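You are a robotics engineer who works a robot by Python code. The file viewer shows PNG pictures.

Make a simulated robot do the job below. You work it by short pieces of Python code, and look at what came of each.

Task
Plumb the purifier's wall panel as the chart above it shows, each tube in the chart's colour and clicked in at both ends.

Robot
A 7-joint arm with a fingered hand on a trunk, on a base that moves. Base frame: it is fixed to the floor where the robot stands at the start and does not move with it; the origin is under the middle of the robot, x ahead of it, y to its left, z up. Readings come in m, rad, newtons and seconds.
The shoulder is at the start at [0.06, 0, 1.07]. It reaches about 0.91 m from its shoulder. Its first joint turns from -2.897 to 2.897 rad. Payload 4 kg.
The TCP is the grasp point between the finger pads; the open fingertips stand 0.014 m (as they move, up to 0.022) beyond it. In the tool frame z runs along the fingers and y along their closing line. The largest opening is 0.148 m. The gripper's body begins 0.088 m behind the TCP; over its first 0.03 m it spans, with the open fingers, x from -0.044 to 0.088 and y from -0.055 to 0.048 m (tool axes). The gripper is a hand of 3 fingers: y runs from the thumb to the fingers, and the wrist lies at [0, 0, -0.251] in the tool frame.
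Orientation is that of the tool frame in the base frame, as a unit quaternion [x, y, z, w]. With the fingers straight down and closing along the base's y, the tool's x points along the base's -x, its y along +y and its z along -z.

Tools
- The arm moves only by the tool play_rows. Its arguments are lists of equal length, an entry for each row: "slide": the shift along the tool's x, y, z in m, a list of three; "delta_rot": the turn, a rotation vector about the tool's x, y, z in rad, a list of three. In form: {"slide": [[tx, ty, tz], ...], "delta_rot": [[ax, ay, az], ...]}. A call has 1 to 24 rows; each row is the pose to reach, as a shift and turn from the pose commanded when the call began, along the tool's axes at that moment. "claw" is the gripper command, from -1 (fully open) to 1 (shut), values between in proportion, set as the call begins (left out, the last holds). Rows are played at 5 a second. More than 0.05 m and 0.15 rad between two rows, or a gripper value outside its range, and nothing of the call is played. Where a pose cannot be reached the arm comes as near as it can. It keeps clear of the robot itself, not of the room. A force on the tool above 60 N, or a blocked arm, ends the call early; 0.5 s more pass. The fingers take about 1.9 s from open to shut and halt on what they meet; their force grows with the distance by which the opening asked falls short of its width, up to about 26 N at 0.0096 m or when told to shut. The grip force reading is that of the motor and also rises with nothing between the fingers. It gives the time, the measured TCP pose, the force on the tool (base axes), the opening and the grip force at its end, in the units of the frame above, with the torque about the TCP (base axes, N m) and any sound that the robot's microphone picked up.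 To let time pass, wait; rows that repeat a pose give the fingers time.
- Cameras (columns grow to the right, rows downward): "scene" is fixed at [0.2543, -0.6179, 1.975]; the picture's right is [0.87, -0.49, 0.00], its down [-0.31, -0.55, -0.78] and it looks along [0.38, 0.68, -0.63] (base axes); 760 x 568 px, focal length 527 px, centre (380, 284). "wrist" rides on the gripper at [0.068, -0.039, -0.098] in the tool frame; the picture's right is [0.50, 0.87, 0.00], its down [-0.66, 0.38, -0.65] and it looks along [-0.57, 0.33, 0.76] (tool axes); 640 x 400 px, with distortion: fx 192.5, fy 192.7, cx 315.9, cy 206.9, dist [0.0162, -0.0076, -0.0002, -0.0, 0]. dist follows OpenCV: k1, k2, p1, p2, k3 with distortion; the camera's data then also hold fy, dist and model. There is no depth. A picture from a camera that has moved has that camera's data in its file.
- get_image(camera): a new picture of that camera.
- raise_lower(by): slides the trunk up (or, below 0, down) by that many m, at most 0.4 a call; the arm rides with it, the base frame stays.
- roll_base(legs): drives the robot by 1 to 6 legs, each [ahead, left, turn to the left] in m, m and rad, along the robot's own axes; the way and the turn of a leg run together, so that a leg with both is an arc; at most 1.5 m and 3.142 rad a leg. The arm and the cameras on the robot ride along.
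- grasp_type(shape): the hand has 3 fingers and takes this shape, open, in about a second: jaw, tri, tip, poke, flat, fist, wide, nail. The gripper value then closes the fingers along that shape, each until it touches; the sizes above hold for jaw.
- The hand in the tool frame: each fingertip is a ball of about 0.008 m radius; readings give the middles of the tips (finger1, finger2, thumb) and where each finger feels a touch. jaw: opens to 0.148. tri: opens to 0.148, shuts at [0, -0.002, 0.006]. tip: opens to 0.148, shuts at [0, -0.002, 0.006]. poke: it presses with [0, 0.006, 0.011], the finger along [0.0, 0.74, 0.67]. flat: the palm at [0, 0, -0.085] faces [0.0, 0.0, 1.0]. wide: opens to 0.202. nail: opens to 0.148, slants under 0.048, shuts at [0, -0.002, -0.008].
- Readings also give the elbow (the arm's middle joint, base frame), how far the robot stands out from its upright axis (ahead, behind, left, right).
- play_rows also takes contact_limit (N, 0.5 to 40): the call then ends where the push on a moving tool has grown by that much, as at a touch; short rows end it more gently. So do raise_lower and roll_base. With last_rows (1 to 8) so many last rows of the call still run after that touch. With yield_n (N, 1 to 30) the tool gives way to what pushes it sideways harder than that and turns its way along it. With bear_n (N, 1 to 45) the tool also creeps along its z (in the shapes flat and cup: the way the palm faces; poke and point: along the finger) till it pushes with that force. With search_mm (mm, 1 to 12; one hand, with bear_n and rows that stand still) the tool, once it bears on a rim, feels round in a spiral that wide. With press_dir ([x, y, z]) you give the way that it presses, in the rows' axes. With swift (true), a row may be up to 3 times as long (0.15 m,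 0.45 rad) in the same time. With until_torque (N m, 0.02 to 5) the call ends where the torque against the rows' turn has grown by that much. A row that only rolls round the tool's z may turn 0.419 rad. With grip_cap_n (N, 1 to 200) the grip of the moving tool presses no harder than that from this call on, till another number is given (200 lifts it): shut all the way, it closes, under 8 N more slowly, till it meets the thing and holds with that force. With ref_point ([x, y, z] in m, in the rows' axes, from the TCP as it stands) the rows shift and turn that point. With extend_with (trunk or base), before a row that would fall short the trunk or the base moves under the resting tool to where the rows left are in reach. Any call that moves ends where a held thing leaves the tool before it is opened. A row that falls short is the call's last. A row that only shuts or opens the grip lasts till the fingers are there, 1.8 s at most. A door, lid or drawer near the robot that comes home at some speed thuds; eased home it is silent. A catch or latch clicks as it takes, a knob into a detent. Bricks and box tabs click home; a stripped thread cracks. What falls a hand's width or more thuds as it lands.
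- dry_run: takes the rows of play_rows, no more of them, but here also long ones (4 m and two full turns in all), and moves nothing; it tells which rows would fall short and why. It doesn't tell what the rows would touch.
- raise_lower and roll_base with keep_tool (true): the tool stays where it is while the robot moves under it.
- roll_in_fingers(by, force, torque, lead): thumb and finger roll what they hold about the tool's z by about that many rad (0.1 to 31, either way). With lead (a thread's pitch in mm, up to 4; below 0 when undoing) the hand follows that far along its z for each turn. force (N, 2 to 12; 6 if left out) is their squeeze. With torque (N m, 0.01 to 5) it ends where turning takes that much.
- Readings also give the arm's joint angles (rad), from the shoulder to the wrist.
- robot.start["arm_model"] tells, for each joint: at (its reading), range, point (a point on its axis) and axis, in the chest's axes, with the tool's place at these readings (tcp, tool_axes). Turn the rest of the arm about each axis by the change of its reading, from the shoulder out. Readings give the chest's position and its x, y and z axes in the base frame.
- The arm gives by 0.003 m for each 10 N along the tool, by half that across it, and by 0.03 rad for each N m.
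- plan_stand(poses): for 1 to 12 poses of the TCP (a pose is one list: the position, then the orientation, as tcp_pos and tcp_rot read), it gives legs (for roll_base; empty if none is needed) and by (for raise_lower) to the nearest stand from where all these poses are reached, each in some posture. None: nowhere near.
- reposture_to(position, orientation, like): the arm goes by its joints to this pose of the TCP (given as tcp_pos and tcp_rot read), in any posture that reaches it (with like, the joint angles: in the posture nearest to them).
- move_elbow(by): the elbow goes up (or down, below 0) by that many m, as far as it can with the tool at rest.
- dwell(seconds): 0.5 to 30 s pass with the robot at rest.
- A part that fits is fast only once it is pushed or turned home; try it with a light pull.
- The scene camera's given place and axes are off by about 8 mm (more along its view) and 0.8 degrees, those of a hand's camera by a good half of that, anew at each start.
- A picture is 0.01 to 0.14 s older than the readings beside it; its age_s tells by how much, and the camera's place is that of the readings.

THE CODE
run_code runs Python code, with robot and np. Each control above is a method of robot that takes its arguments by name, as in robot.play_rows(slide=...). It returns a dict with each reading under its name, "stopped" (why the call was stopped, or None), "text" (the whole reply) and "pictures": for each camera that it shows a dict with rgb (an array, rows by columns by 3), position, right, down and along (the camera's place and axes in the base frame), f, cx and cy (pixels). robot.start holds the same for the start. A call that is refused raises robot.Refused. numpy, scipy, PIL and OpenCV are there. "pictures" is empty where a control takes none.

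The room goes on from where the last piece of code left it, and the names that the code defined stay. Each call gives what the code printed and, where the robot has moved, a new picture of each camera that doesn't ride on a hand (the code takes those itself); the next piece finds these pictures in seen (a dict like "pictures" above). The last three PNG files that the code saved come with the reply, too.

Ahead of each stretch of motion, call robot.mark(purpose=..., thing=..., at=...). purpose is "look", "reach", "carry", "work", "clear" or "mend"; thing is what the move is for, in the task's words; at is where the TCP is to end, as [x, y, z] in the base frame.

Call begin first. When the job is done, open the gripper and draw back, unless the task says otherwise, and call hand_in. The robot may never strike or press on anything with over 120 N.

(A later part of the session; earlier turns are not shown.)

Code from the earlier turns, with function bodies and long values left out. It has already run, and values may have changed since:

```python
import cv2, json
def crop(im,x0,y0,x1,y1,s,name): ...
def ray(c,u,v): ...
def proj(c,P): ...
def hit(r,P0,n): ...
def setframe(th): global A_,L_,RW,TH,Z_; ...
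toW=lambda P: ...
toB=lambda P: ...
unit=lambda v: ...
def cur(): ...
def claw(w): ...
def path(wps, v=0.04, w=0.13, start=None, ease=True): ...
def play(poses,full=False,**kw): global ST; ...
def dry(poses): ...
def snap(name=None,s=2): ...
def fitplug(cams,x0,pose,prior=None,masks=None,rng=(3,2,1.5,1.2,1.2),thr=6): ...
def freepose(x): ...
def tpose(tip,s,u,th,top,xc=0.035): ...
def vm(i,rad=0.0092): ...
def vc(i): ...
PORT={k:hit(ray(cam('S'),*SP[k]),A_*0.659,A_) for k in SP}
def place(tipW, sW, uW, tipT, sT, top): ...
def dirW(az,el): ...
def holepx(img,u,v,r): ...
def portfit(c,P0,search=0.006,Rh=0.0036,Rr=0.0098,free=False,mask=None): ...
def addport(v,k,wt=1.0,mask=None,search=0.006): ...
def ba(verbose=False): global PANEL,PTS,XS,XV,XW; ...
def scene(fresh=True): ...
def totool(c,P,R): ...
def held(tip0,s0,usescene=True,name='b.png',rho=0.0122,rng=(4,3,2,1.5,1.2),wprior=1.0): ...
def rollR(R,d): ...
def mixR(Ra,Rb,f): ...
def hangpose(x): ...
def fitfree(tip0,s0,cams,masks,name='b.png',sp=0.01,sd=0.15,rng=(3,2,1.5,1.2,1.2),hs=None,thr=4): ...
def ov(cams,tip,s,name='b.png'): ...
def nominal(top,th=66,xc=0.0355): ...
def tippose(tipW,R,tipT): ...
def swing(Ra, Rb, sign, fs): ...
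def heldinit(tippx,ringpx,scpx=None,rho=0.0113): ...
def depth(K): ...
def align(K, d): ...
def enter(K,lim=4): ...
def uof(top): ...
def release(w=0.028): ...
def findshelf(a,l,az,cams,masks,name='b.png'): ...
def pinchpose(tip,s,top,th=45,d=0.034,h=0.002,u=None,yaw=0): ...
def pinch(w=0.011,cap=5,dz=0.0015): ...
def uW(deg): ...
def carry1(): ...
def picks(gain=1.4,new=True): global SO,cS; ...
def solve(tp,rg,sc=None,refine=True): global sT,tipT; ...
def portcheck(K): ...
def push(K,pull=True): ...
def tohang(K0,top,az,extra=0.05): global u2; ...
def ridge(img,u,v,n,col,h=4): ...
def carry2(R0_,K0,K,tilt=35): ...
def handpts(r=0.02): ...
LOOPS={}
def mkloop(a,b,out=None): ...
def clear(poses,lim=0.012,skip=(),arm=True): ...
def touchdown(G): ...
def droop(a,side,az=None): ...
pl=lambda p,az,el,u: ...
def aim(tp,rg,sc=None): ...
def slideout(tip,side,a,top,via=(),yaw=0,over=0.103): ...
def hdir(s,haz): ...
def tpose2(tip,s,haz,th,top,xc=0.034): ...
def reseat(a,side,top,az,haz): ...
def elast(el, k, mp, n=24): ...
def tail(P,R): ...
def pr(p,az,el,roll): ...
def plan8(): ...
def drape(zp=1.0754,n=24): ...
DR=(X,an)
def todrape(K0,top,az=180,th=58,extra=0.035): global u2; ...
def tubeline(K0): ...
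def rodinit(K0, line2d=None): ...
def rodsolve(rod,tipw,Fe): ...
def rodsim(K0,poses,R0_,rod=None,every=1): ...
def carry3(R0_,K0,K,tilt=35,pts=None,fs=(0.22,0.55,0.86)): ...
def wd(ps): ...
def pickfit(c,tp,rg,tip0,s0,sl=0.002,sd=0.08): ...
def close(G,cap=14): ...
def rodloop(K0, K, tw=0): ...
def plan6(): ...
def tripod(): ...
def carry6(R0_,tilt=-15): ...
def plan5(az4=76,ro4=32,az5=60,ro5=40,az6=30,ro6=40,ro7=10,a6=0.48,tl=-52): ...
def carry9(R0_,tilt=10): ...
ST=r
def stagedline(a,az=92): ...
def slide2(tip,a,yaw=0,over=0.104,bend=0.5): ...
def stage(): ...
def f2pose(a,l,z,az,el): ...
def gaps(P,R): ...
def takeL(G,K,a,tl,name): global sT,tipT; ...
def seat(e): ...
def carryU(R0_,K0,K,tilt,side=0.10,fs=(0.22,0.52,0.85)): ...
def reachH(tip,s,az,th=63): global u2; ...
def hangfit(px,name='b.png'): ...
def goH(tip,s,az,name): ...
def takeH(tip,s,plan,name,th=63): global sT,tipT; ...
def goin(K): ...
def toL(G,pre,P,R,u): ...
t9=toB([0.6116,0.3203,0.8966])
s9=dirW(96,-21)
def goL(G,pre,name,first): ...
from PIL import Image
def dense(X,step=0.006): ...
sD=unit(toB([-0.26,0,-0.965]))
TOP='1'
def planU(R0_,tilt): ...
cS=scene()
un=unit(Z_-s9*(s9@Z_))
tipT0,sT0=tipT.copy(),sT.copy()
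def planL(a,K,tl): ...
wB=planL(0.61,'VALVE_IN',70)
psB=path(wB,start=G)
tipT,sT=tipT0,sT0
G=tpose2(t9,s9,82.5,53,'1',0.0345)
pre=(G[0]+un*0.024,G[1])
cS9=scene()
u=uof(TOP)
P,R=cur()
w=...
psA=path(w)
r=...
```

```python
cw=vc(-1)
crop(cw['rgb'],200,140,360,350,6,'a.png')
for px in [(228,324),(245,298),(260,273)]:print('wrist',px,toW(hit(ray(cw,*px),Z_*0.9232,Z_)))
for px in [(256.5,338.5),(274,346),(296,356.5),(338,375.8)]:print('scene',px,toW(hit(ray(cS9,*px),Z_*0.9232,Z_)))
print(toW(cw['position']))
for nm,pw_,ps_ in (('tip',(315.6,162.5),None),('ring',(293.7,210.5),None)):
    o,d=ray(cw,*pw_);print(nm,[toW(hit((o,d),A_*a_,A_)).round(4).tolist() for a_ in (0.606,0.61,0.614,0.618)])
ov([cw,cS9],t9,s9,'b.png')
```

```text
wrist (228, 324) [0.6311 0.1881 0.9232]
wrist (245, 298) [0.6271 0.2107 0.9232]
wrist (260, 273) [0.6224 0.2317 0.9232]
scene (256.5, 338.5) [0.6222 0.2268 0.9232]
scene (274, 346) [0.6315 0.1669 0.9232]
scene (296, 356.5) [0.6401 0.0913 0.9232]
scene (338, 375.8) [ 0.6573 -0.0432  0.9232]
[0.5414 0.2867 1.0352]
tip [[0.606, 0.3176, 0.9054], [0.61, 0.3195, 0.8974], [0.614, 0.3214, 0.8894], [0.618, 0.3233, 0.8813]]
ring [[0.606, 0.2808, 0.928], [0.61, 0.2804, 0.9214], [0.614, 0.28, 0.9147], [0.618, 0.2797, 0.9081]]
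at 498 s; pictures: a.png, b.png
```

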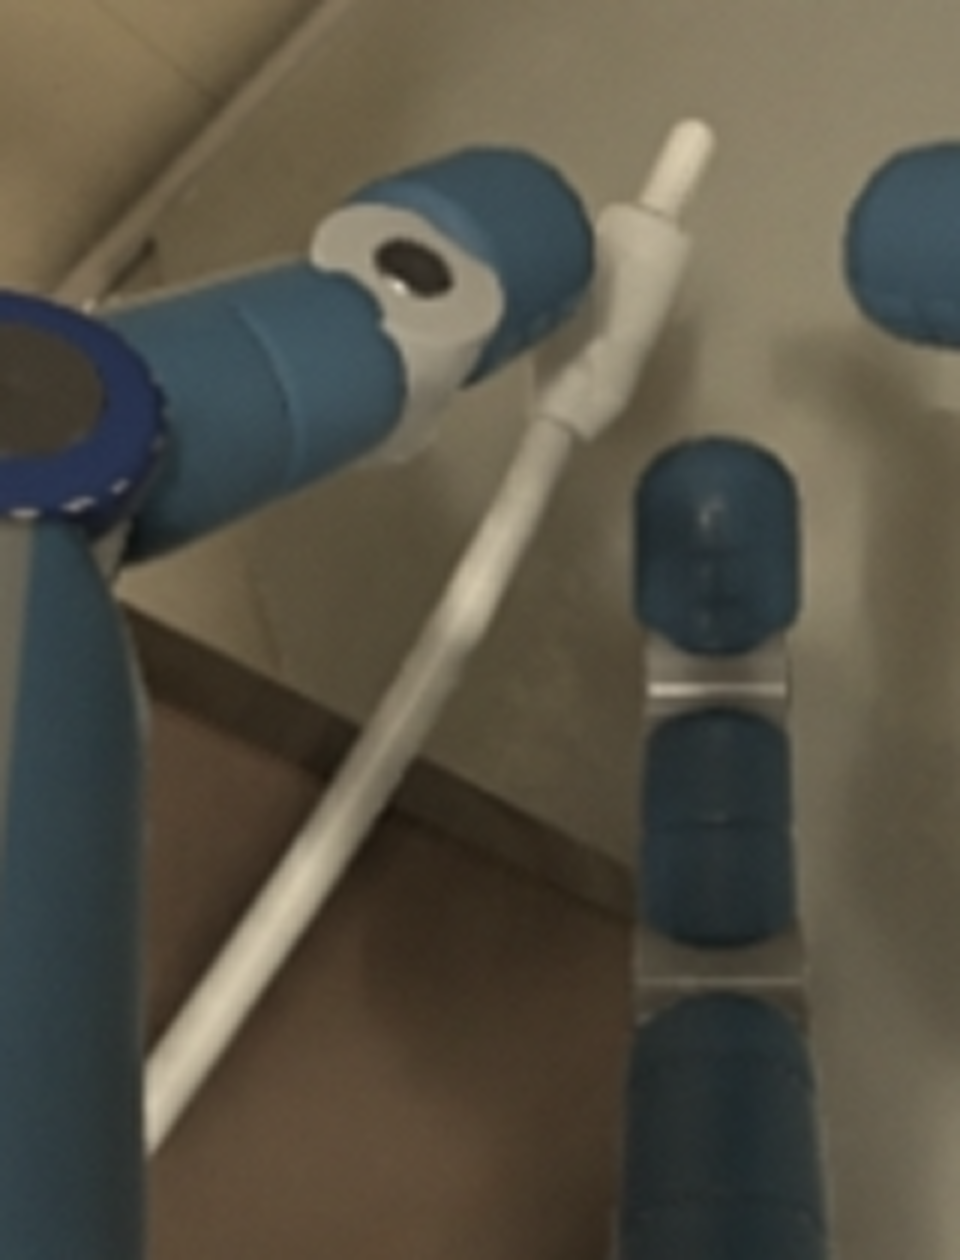

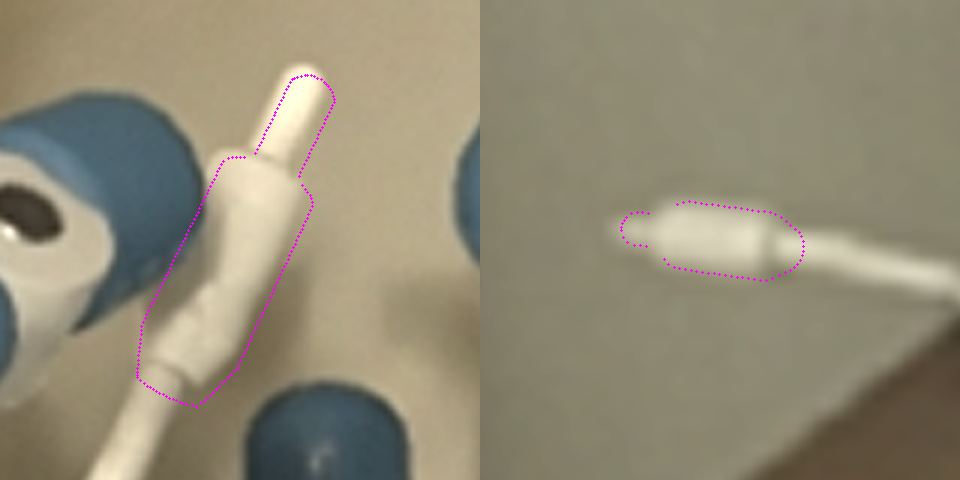

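```python
t9,s9=fitfree(toB([0.6112,0.3215,0.8945]),dirW(97,-21.4),[cw,cS9],[vm(-1,0.0105),None],sp=0.0006,sd=0.002,rng=(2,1.5,1.2))
G=tpose2(t9,s9,83,54,'1',0.035);print(toW(G[0]),toW(G[0]-cur()[0]));clear([G],lim=0.02,arm=False)
tipT,sT=nominal('1',72,0.0345)
ps=path([G])+path(planL(0.61,'VALVE_IN',70),start=G);clear(ps,lim=0.015);rr=dry(ps)
```

```text
fit n [91, 31] rms 0.53 sd [0.0003 0.0003 0.0006 0.0022 0.0023]
tip W [0.611  0.3209 0.8934] dir W [-0.1123  0.9245 -0.3642]
[0.6146 0.2853 0.9112] [ 0.0015 -0.0095 -0.0246]
  near shelf [(0, 'f', 0.001)]
  near SED_IN [(0, 'p', 0.014)]
  near shelf [(0, 'f', 0.001)]
  near SED_IN [(0, 'p', 0.014), (1, 'p', 0.015)]
  near loop VALVE_OUT [(27, 'f', 0.01), (28, 'f', 0.009)]
29 rows; dry: every row is in reach
fingertips at the last pose, as now bent (base frame): [[0.552, 0.274, 1.085], [0.557, 0.235, 1.091], [0.551, 0.248, 1.053]]
at 498 s; pictures: scene, b.png
```

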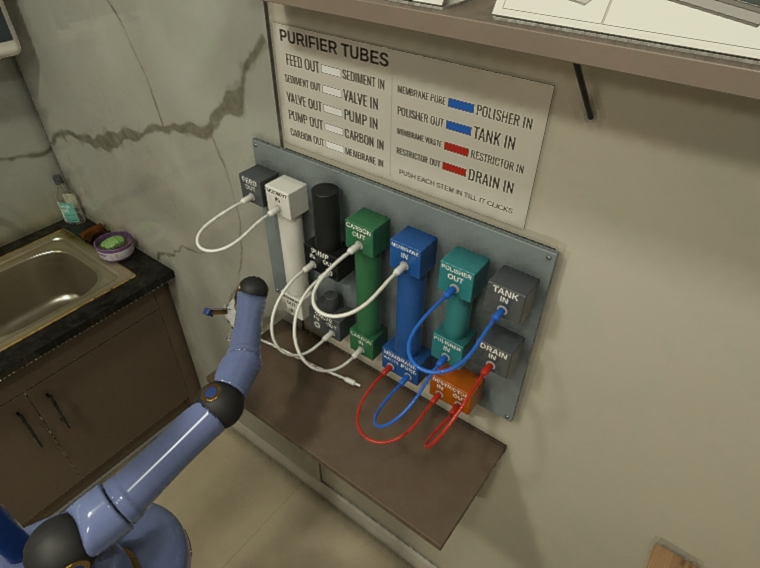

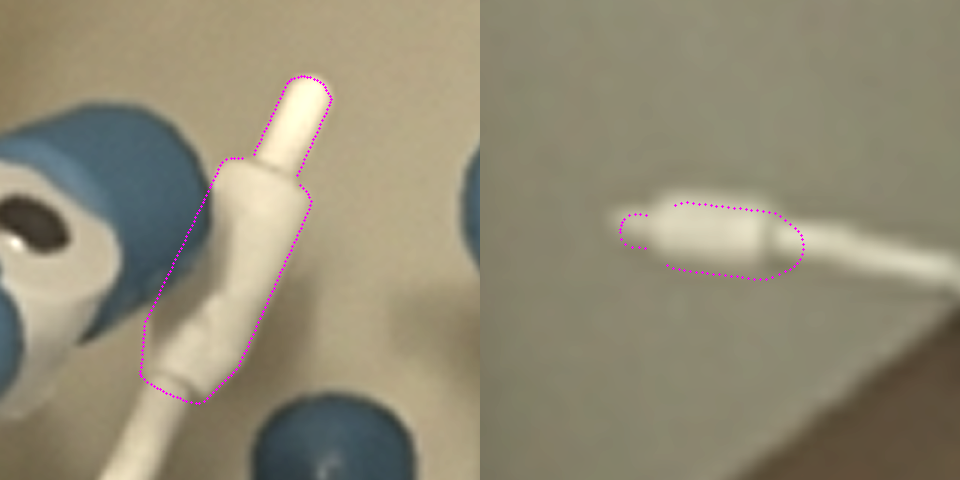

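```python
K='VALVE_IN'
G=tpose2(t9+toB([-0.0004,0,0.0009]),s9,83,52.5,'1',0.0345);clear([G],lim=0.02,arm=False)
takeL(G,K,0.61,70,'VALVE IN')
```

```text
near shelf [(0, 'f', 0.004)]
  near SED_IN [(0, 'p', 0.015)]
t 499.7 stopped None | W [0.6148 0.2865 0.9157] F(W) [ 0.   0.5 -0.9] M [0.01 0.01 0.  ] w 0.0317 gf 0.0 q [-0.225, 1.424, 1.485, 0.904, 2.119, -1.192, -2.89]
    joints allow a turn about the tool's z of : [6.109, -0.175]
off [-0.0007 -0.0006 -0.0037]
t 501.4 stopped None | W [0.6132 0.2847 0.9102] F(W) [0.2 0.4 0.3] M [ 0.01 -0.   -0.01] w 0.0135 gf 13.0 q [-0.222, 1.426, 1.478, 0.916, 2.11, -1.183, -2.883]
    mean force : [0.03, -0.14, 0.07]
    touch : [[0.0073, 0.003, 0.0076], [-0.0061, 0.0025, 0.0032], [-0.0008, -0.0071, 0.0049]]
    joints allow a turn about the tool's z of : [6.109, -0.175]
tips [[0.0111, 0.0077, 0.0055], [-0.0094, 0.007, 0.0034], [0.0004, -0.0124, 0.0048]]
sides [0.0206 0.0218 0.0228]
base 0.0218 height 0.0188 ratio 0.86
True
t 504.8 stopped None | W [0.4299 0.3964 1.2701] F(W) [-0.2  0.1  0. ] M [ 0.02  0.01 -0.03] w 0.0126 gf 12.6 q [-0.077, 1.264, 2.14, 1.934, 1.016, -1.117, -1.635]
    touch : [[0.0063, 0.0005, 0.0062], [-0.0069, 0.0014, 0.0038], [-0.001, -0.0081, 0.0051]]
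    joints allow a turn about the tool's z of : [5.061, -4.887]
t 508.3 stopped None | W [0.6011 0.0175 1.0778] F(W) [ 0.4 -0.4 -0.3] M [-0.01  0.02  0.02] w 0.0125 gf 12.6 q [0.356, 1.101, 1.396, 2.136, 0.429, -1.532, -1.389]
    touch : [[0.0063, 0.0023, 0.0065], [-0.006, 0.0019, 0.0045], [-0.0001, -0.0089, 0.0049]]
    joints allow a turn about the tool's z of : [5.236, -2.269]
base 0.0209 height 0.0178 ratio 0.85
at 510 s; pictures: scene, a.png, p.png
```

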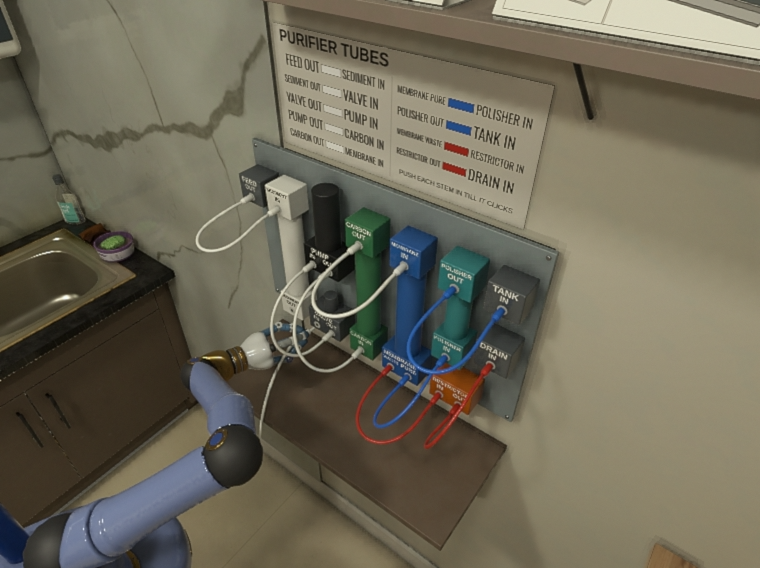

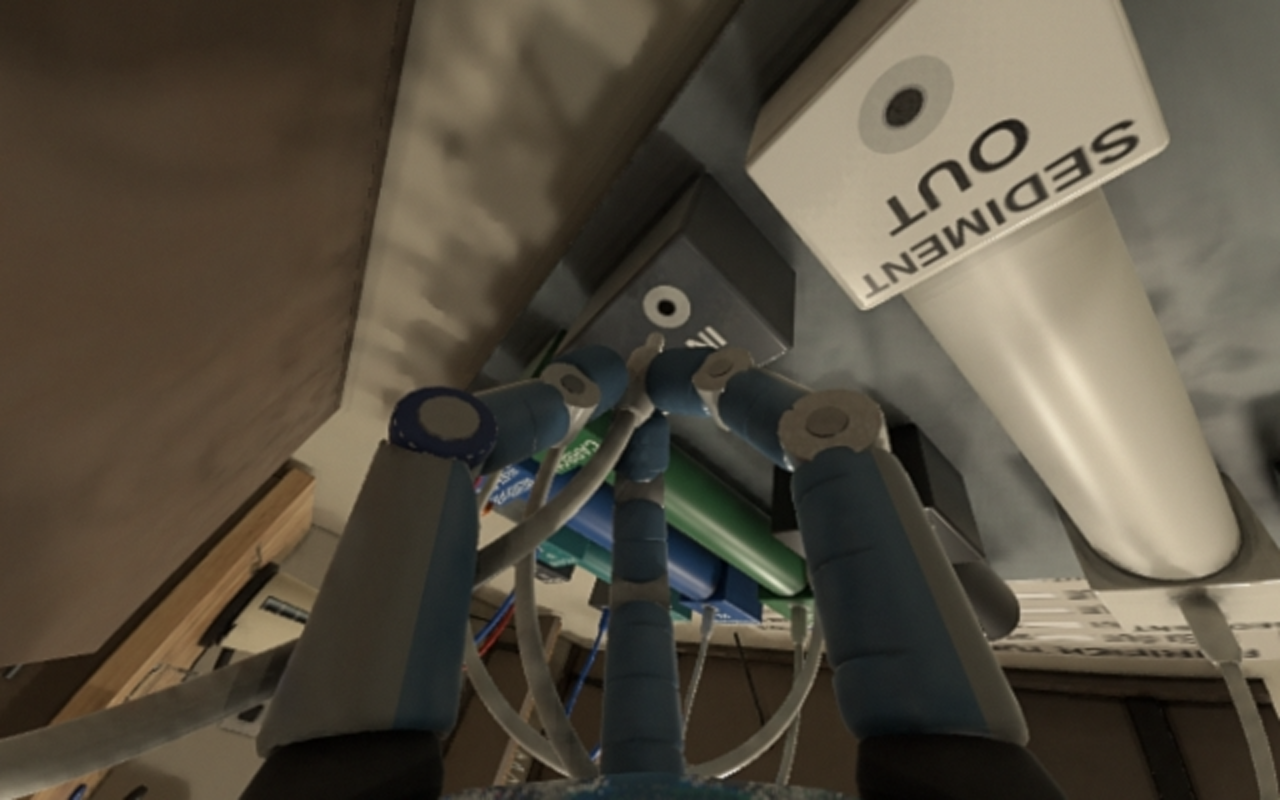

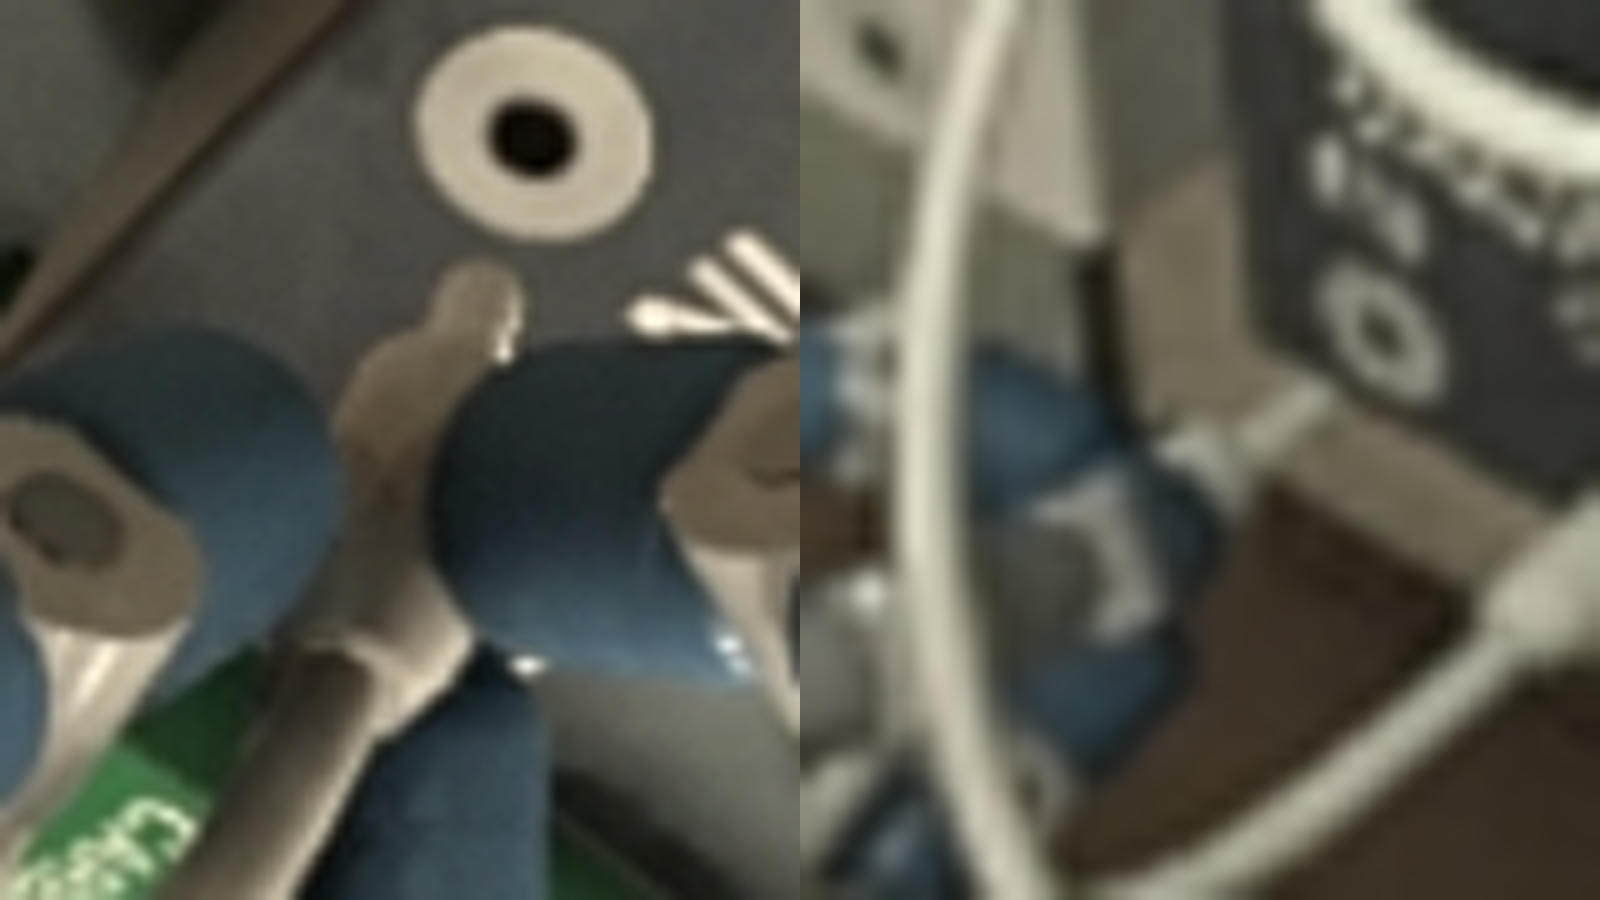

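```python
solve((483,296),(328,692),(1312,395)); e=portcheck(K)
print(e)
```

```text
[ 0.6 -0.  -0.6  0.6  0.6  0.1  0.8 -0.  -0.2  1.4]
init [0.0056 0.0056 0.0393] [0.1574 0.192  0.9687]
fit n [65] rms 0.3 sd [0.0002 0.0001 0.0003 0.0059 0.0034]
tipT [0.0056 0.0053 0.0394] sT [0.1485 0.1763 0.9731] theta 76.7 d [0.0119 0.012  0.0118] ax [-0.0335 -0.0364 -0.0367]
  tip W [0.6408 0.0119 1.0775] dir W [ 0.9921 -0.1201  0.037 ]
off [-0.0154 -0.0042  0.0024] dir [ 0.9925 -0.114   0.044 ]
port seen off map [-0.     -0.0014  0.    ] 0.04
[-0.     -0.0014  0.    ]
at 510 s; pictures: c.png, b.png
```

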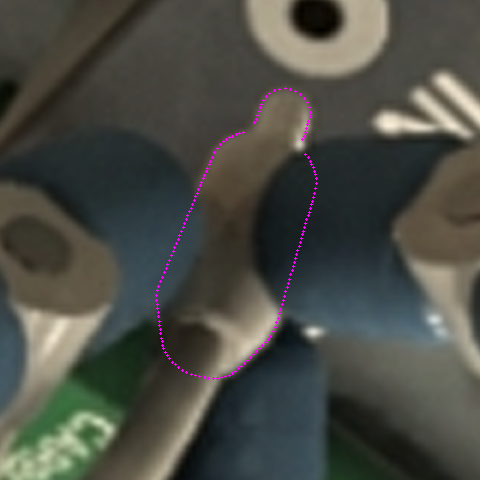

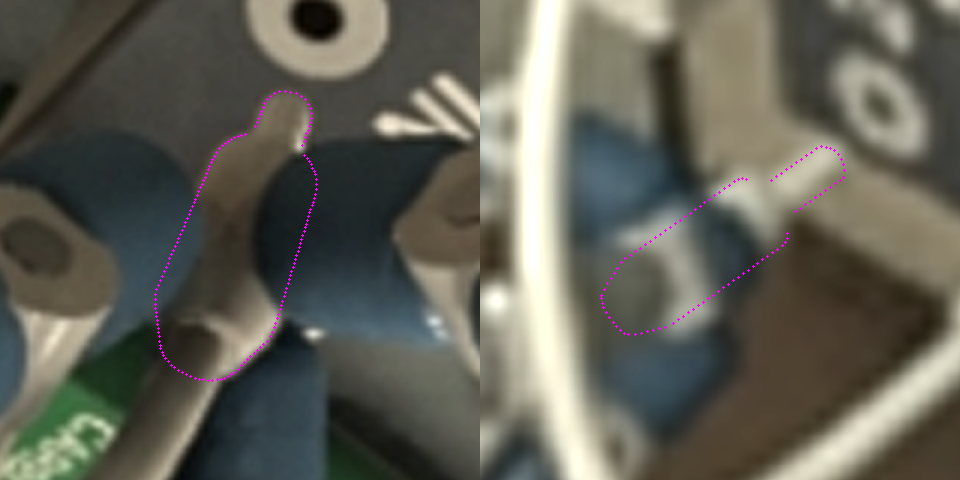

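```python
for tl in (70,78,85):
    F=place(PORT[K]+A_*0.016,A_,uW(tl),tipT,sT,TOP);F0=place(PORT[K]-A_*0.006,A_,uW(tl),tipT,sT,TOP)
    print(' tilt',tl);clear([F0,F],lim=0.025,arm=False,skip=('VALVE',))
cS=scene();im=cS['rgb'].copy()
I=np.array(Image.fromarray(im[240:400,230:390]).resize((960,960),Image.BICUBIC))
for q in proj(cS,toB(LOOPS['VALVE_OUT'])):cv2.circle(I,(int((q[0]-230+.5)*6),int((q[1]-240+.5)*6)),3,(255,0,255),-1)
Image.fromarray(I).save('a.png')
```

```text
 tilt 70
  near loop VALVE_OUT [(0, 'f', 0.005), (1, 'p', 0.009)]
  near SED_IN [(1, 'f', 0.018)]
 tilt 78
  near loop VALVE_OUT [(0, 'f', 0.01), (1, 'p', 0.012)]
  near SED_IN [(1, 'f', 0.018)]
 tilt 85
  near loop VALVE_OUT [(0, 'f', 0.015), (1, 'p', 0.015)]
  near SED_IN [(1, 'f', 0.017)]
at 514 s; pictures: a.png
```

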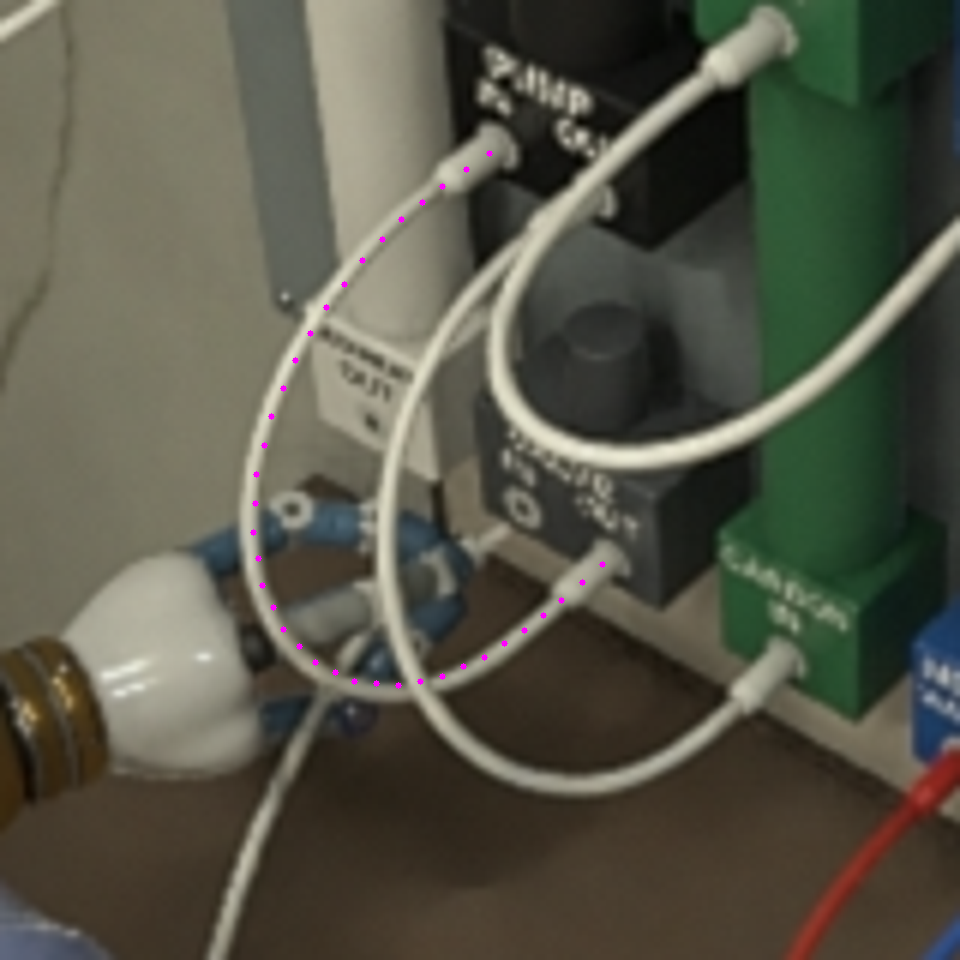

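```python
sn=seat(e);print(sn)
```

```text
t 515.8 stopped None | W [0.6194 0.0174 1.0769] F(W) [-1.6 -0.3 -0.7] M [-0.01  0.02  0.02] w 0.0126 gf 13.1 q [0.433, 1.094, 1.407, 2.114, 0.41, -1.318, -1.431]
    touch : [[0.0056, 0.003, 0.005], [-0.0056, 0.0023, 0.0042], [-0.0002, -0.007, 0.0053]]
    joints allow a turn about the tool's z of : [5.411, -5.236]
depth [ 0.0032  0.0014 -0.0001]
t 517.7 stopped None | W [0.6343 0.0161 1.0763] F(W) [-17.6   3.4  -0.7] M [0.   0.11 0.02] w 0.0138 gf 12.8 q [0.414, 1.108, 1.398, 2.054, 0.408, -1.283, -1.456]
    touch : [[0.005, 0.0017, 0.0054], [-0.0045, 0.0021, 0.0033], [-0.0006, -0.009, 0.0048]]
    joints allow a turn about the tool's z of : [5.411, -5.236]
    heard : snap
depth [ 0.0181  0.0001 -0.0008]
SNAP
t 518.6 stopped None | W [0.631  0.0148 1.0757] F(W) [10.7  3.4  0.2] M [ 0.02 -0.05  0.1 ] w 0.012 gf 12.6 q [0.426, 1.1, 1.401, 2.08, 0.405, -1.293, -1.44]
    touch : [[0.0049, 0.0017, 0.0045], [-0.0033, 0.003, 0.0047], [-0.0002, -0.0082, 0.0045]]
    joints allow a turn about the tool's z of : [5.411, -5.236]
pull depth [ 0.0148 -0.0013 -0.0012]
True
at 519 s; pictures: scene, a.png
```

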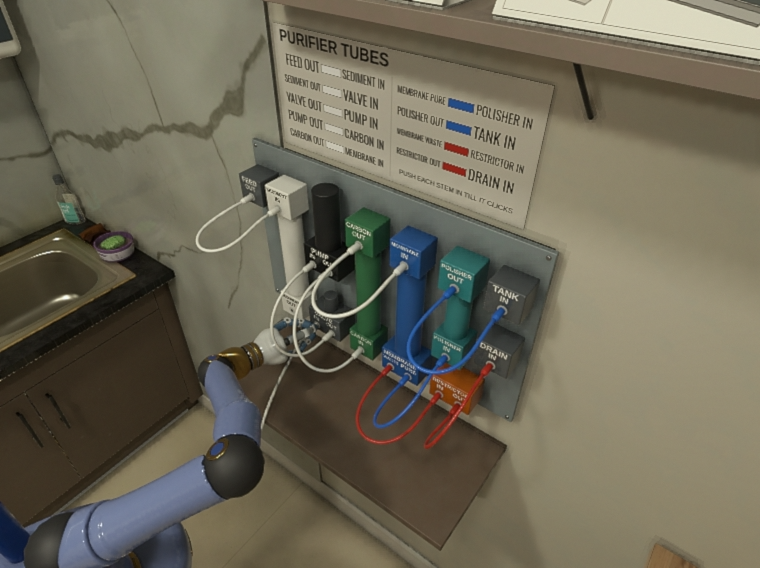

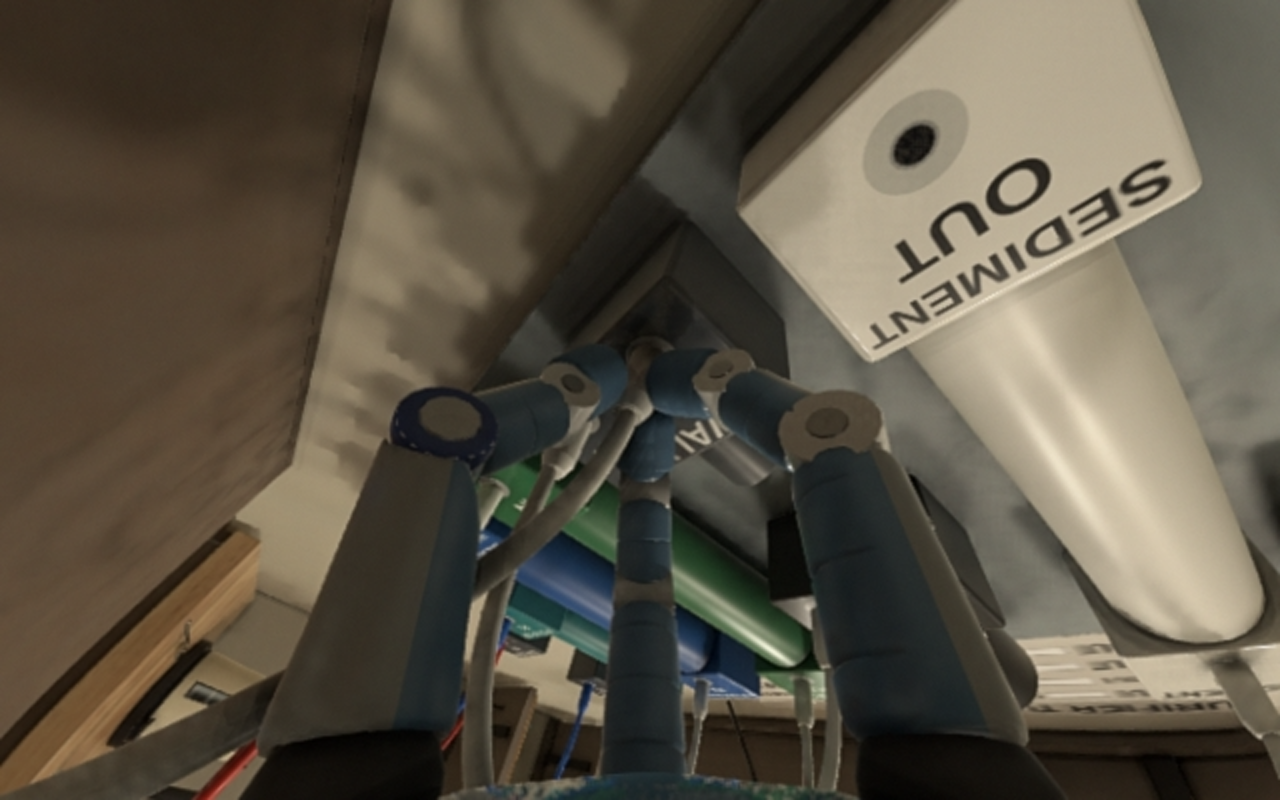

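```python
cS=scene();I=np.array(Image.fromarray(cS['rgb'][330:470,220:340]).resize((840,980),Image.BICUBIC))
X=DR[0]
for dl,col in ((0,(255,0,255)),(-0.02,(0,255,255))):
    Y=np.c_[X[:,0],0.016+dl*np.linspace(0,1,len(X)),X[:,1]]
    for q in proj(cS,toB(Y)):cv2.circle(I,(int((q[0]-220+.5)*7),int((q[1]-330+.5)*7)),3,col,-1)
Image.fromarray(I).save('a.png')
for i in (-1,-2):
    c=vc(i);px={-1:(456.5,72),-2:(452,53)}[i];print('SED_OUT seen',toW(hit(ray(c,*px),PORT['SED_OUT'],A_)),toW(PORT['SED_OUT']))
```

```text
SED_OUT seen [0.6562 0.1018 1.0764] [0.6562 0.1018 1.0754]
SED_OUT seen [0.6562 0.1008 1.0777] [0.6562 0.1018 1.0754]
at 519 s; pictures: a.png
```

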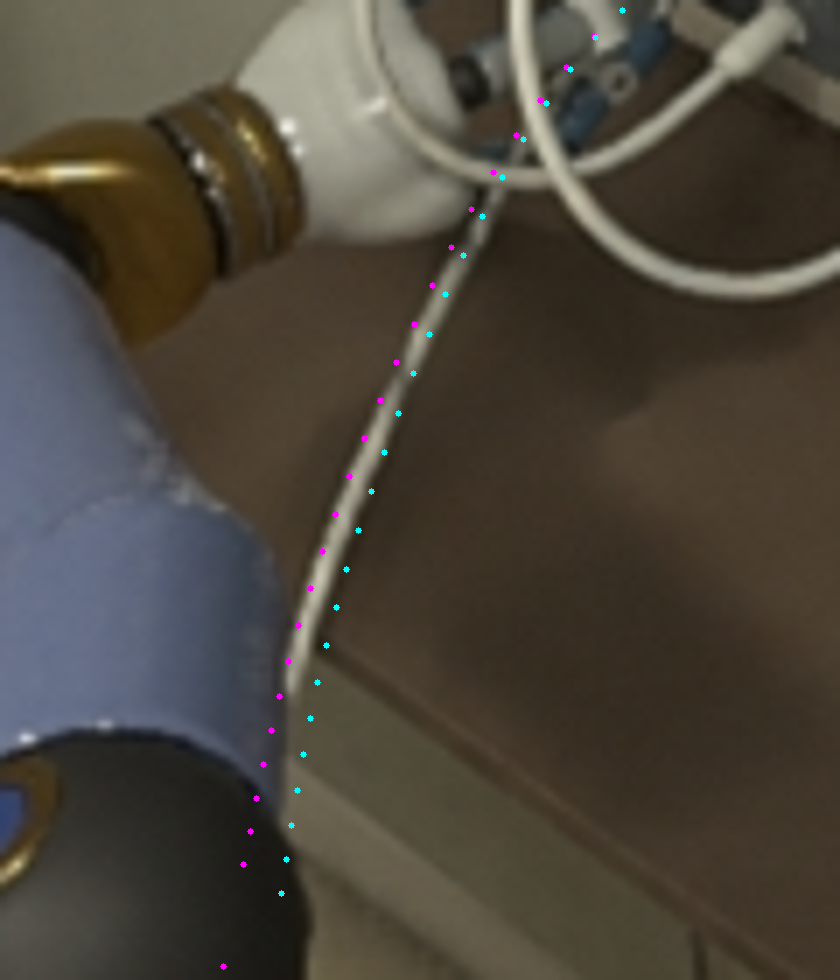

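```python
K0,K='VALVE_IN','SED_OUT'
s=sD.copy();tip=toB([0.408,0.014,0.828])+0.046*s
u2=dirW(190,0);G2=tpose(tip,s,u2,63,'1',0.034);pre=(G2[0]+u2*0.032+Z_*0.018,G2[1])
LOOPS['T9']=dense(tubeline(K0))[5:]
def wpsH():
    P,R=cur();u=uof(TOP);Rs=swing(R,G2[1],-1,(0.08,0.36,0.78))
    return [(P+unit(u+0.35*Z_)*0.03-A_*0.025,R),(toB([0.565,0.085,1.10]),Rs[0]),(toB([0.48,0.08,1.075]),Rs[1]),(toB([0.385,0.03,0.965]),Rs[2]),pre]
ps=path(wpsH());clear(ps,lim=0.02);wd(ps);rr=dry(ps)
LOOPS.pop('T9')
tipT0,sT0=tipT.copy(),sT.copy();tipT,sT=nominal('1',74,0.0345)
l0,l1=0.016,0.1018
for tl in (20,35):
    w2=carry3(G2[1],K0,K,tl,pts=([0.40,l0+0.09,0.895],[0.51,l1+0.05,1.035],[0.605,l1+0.022,1.075]),fs=(0.25,0.57,0.86));p2=path(w2,start=G2);wd(p2);clear(p2,lim=0.02,arm=False);_=rodsim(K0,p2,G2[1],every=3)
tipT,sT=tipT0,sT0
```

```text
turn [  14.   84. -104.]
  near VALVE [(0, 'f', 0.019)]
  near loop VALVE_OUT [(0, 'p', 0.016)]
  near loop T9 [(0, 'f', -0.002), (20, 'f', 0.015)]
wrist-shoulder min 0.286 max 0.387
21 rows; dry: every row is in reach
fingertips at the last pose, as now bent (base frame): [[0.325, 0.147, 0.836], [0.332, 0.162, 0.839], [0.346, 0.146, 0.837]]
turn [-56. -72. 146.]
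wrist-shoulder min 0.302 max 0.393
  near shelf [(0, 'f', 0.02)]
0 [0.4   0.024 0.792] hand gap 0.006 p low over shelf 0.037 F/w 0.15 bend 10 twist 1 a min 0.403
3 [0.396 0.075 0.848] hand gap -0.001 p low over shelf 0.116 F/w 0.42 bend 7 twist 4 a min 0.396
6 [0.402 0.111 0.905] hand gap 0.004 p low over shelf 0.140 F/w 0.45 bend 10 twist -2 a min 0.391
9 [0.437 0.137 0.968] hand gap 0.006 p low over shelf 0.155 F/w 0.49 bend 14 twist -20 a min 0.404
12 [0.491 0.151 1.022] hand gap 0.006 p low over shelf 0.124 F/w 0.50 bend 17 twist -44 a min 0.424
15 [0.536 0.148 1.05 ] hand gap 0.006 p low over shelf 0.142 F/w 0.50 bend 19 twist -51 a min 0.436
18 [0.578 0.135 1.069] hand gap 0.005 p low over shelf 0.132 F/w 0.49 bend 20 twist -49 a min 0.447
21 [0.615 0.119 1.076] hand gap 0.004 p low over shelf 0.124 F/w 0.49 bend 21 twist -34 a min 0.460
24 [0.642 0.102 1.075] hand gap 0.003 p low over shelf 0.119 F/w 0.48 bend 21 twist -17 a min 0.471
turn [-42. -79. 135.]
wrist-shoulder min 0.289 max 0.397
  all clear
0 [0.4   0.025 0.793] hand gap 0.007 p low over shelf 0.038 F/w 0.15 bend 10 twist 1 a min 0.403
3 [0.396 0.08  0.854] hand gap 0.002 p low over shelf 0.120 F/w 0.41 bend 8 twist 1 a min 0.393
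6 [0.406 0.116 0.916] hand gap 0.008 p low over shelf 0.146 F/w 0.44 bend 11 twist -8 a min 0.389
9 [0.453 0.142 0.985] hand gap 0.008 p low over shelf 0.155 F/w 0.48 bend 14 twist -34 a min 0.408
12 [0.509 0.152 1.035] hand gap 0.008 p low over shelf 0.136 F/w 0.49 bend 17 twist -59 a min 0.427
15 [0.556 0.143 1.059] hand gap 0.006 p low over shelf 0.143 F/w 0.48 bend 19 twist -63 a min 0.440
18 [0.599 0.126 1.074] hand gap 0.004 p low over shelf 0.131 F/w 0.49 bend 20 twist -56 a min 0.454
21 [0.637 0.106 1.076] hand gap 0.003 p low over shelf 0.122 F/w 0.49 bend 21 twist -34 a min 0.468
22 [0.642 0.102 1.075] hand gap 0.002 p low over shelf 0.120 F/w 0.49 bend 21 twist -30 a min 0.471
at 519 s; pictures: scene
```

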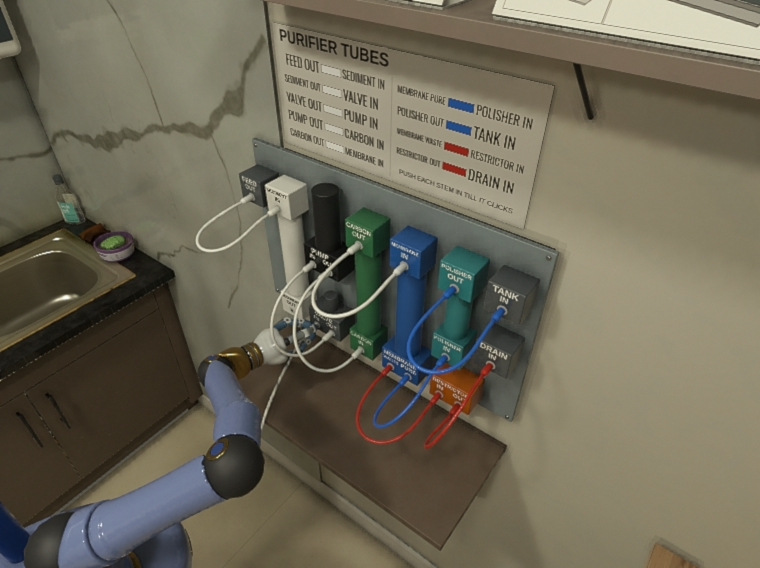

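```python
def wpsH():
    P,R=cur();u=uof(TOP);Rs=swing(R,G2[1],-1,(0.08,0.36,0.78))
    return [(P+unit(u+0.3*Z_)*0.03-A_*0.022,R),(toB([0.57,0.088,1.10]),Rs[0]),(toB([0.49,0.088,1.075]),Rs[1]),(toB([0.393,0.035,0.965]),Rs[2]),pre]
P,R=cur()
robot.mark(purpose='clear',thing='white tube in VALVE IN',at=wpsH()[0][0].tolist())
r=play([(P-A_*0.001*i,R) for i in(0,1,2)],claw=claw(0.026));print(ST['fingertips'])
LOOPS['T9']=dense(tubeline(K0))[5:];psA=path(wpsH());clear(psA,lim=0.015);wd(psA);LOOPS.pop('T9')
robot.mark(purpose='reach',thing='free end of the last white tube',at=G2[0].tolist())
r=play(psA[:4])
if not r['stopped']:r=play(psA[4:],claw=claw(0.034))
snap('a.png');cH=scene();ov([vc(-1),cH],tip,s,'c.png')
```

```text
turn [  14.   84. -104.]
t 521.5 stopped None | W [0.6259 0.0158 1.0769] F(W) [ 0.6  0.3 -0.1] M [ 0.03 -0.   -0.01] w 0.0249 gf 0.1 q [0.433, 1.093, 1.401, 2.098, 0.407, -1.3, -1.429]
    joints allow a turn about the tool's z of : [5.411, -5.236]
[[0.0178, 0.0111, 0.0053], [-0.0178, 0.0109, 0.0057], [-0.0003, -0.0218, 0.0062]]
turn [  14.   84. -104.]
  near loop T9 [(0, 'f', 0.001)]
wrist-shoulder min 0.297 max 0.385
t 523.1 stopped None | W [0.5575 0.0876 1.101 ] F(W) [ 0.1 -0.5  0.6] M [ 0.01 -0.02 -0.01] w 0.0249 gf 0.1 q [0.464, 0.944, 1.559, 2.271, 0.627, -1.26, -1.609]
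    joints allow a turn about the tool's z of : [5.585, -2.094]
t 527.1 stopped None | W [0.3741 0.005  0.8381] F(W) [-0.6  0.8 -0.1] M [-0.02 -0.02  0.01] w 0.0327 gf 0.0 q [-0.068, 0.424, 0.353, 2.33, -0.293, 0.222, -2.014]
    joints allow a turn about the tool's z of : [6.283, -1.92]
at 527 s; pictures: scene, a.png, c.png
```

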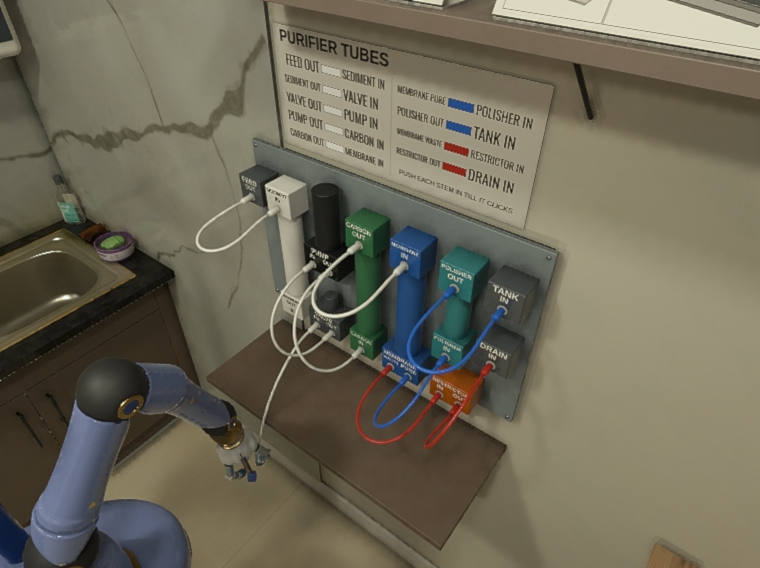

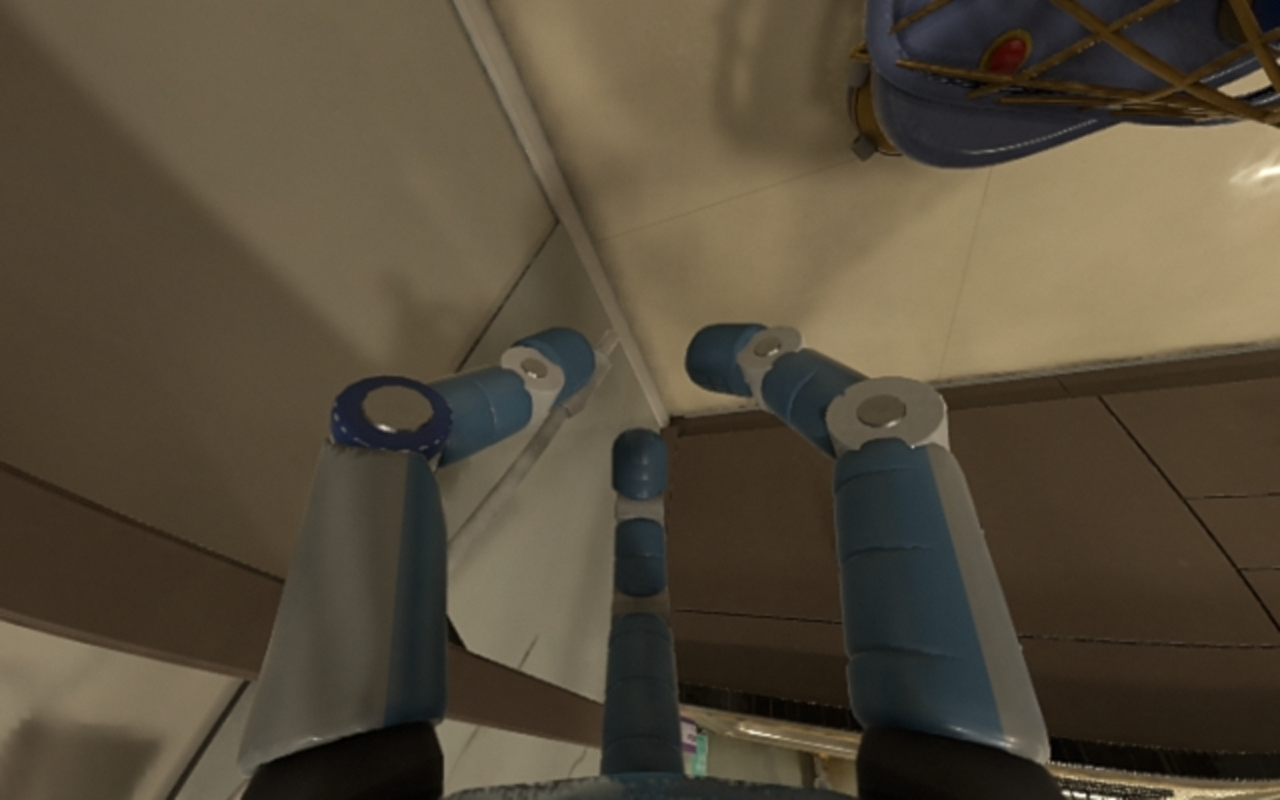

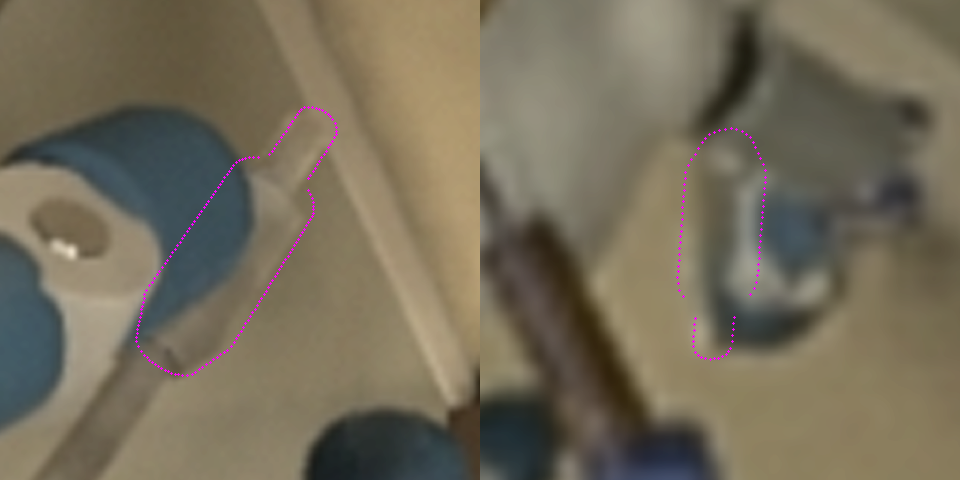

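```python
cw=vc(-1);r0=tip-0.046*s
def pose(x):
    s_=unit(sD+toB([x[3],x[4],0]));return r0+toB(x[:3])+0.046*s_,s_
x=fitplug([cw],np.zeros(5),pose,lambda x:x/[0.002,0.002,0.0003,0.005,0.005],[vm(-1,0.0105)],rng=(3,2,1.5,1.2),thr=3)
t_,s_=pose(x);print('ring',toW(t_-0.046*s_),'dir',toW(s_));ov([cw],t_,s_,'b.png')
I=np.array(Image.fromarray(cH['rgb'][370:490,220:320]).resize((800,960),Image.BICUBIC))
X=DR[0];rg=toW(t_-0.046*s_)
Y=np.c_[X[:,0]+np.linspace(0,1,len(X))**4*(rg[0]-X[-1,0]),0.016+(rg[1]-0.016)*np.linspace(0,1,len(X)),X[:,1]]
for q in proj(cH,toB(Y)):cv2.circle(I,(int((q[0]-220+.5)*8),int((q[1]-370+.5)*8)),3,(255,0,255),-1)
Image.fromarray(I).save('a.png');print(Y[-3:])
```

```text
fit n [71] rms 0.29 sd [0.0003 0.0003 0.0003 0.0061 0.0061]
ring [0.4103 0.0144 0.8281] dir [-0.2639  0.0065 -0.9645]
[[0.4263 0.0145 0.8423]
 [0.4242 0.0145 0.8289]
 [0.4103 0.0144 0.7865]]
at 527 s; pictures: b.png, a.png
```

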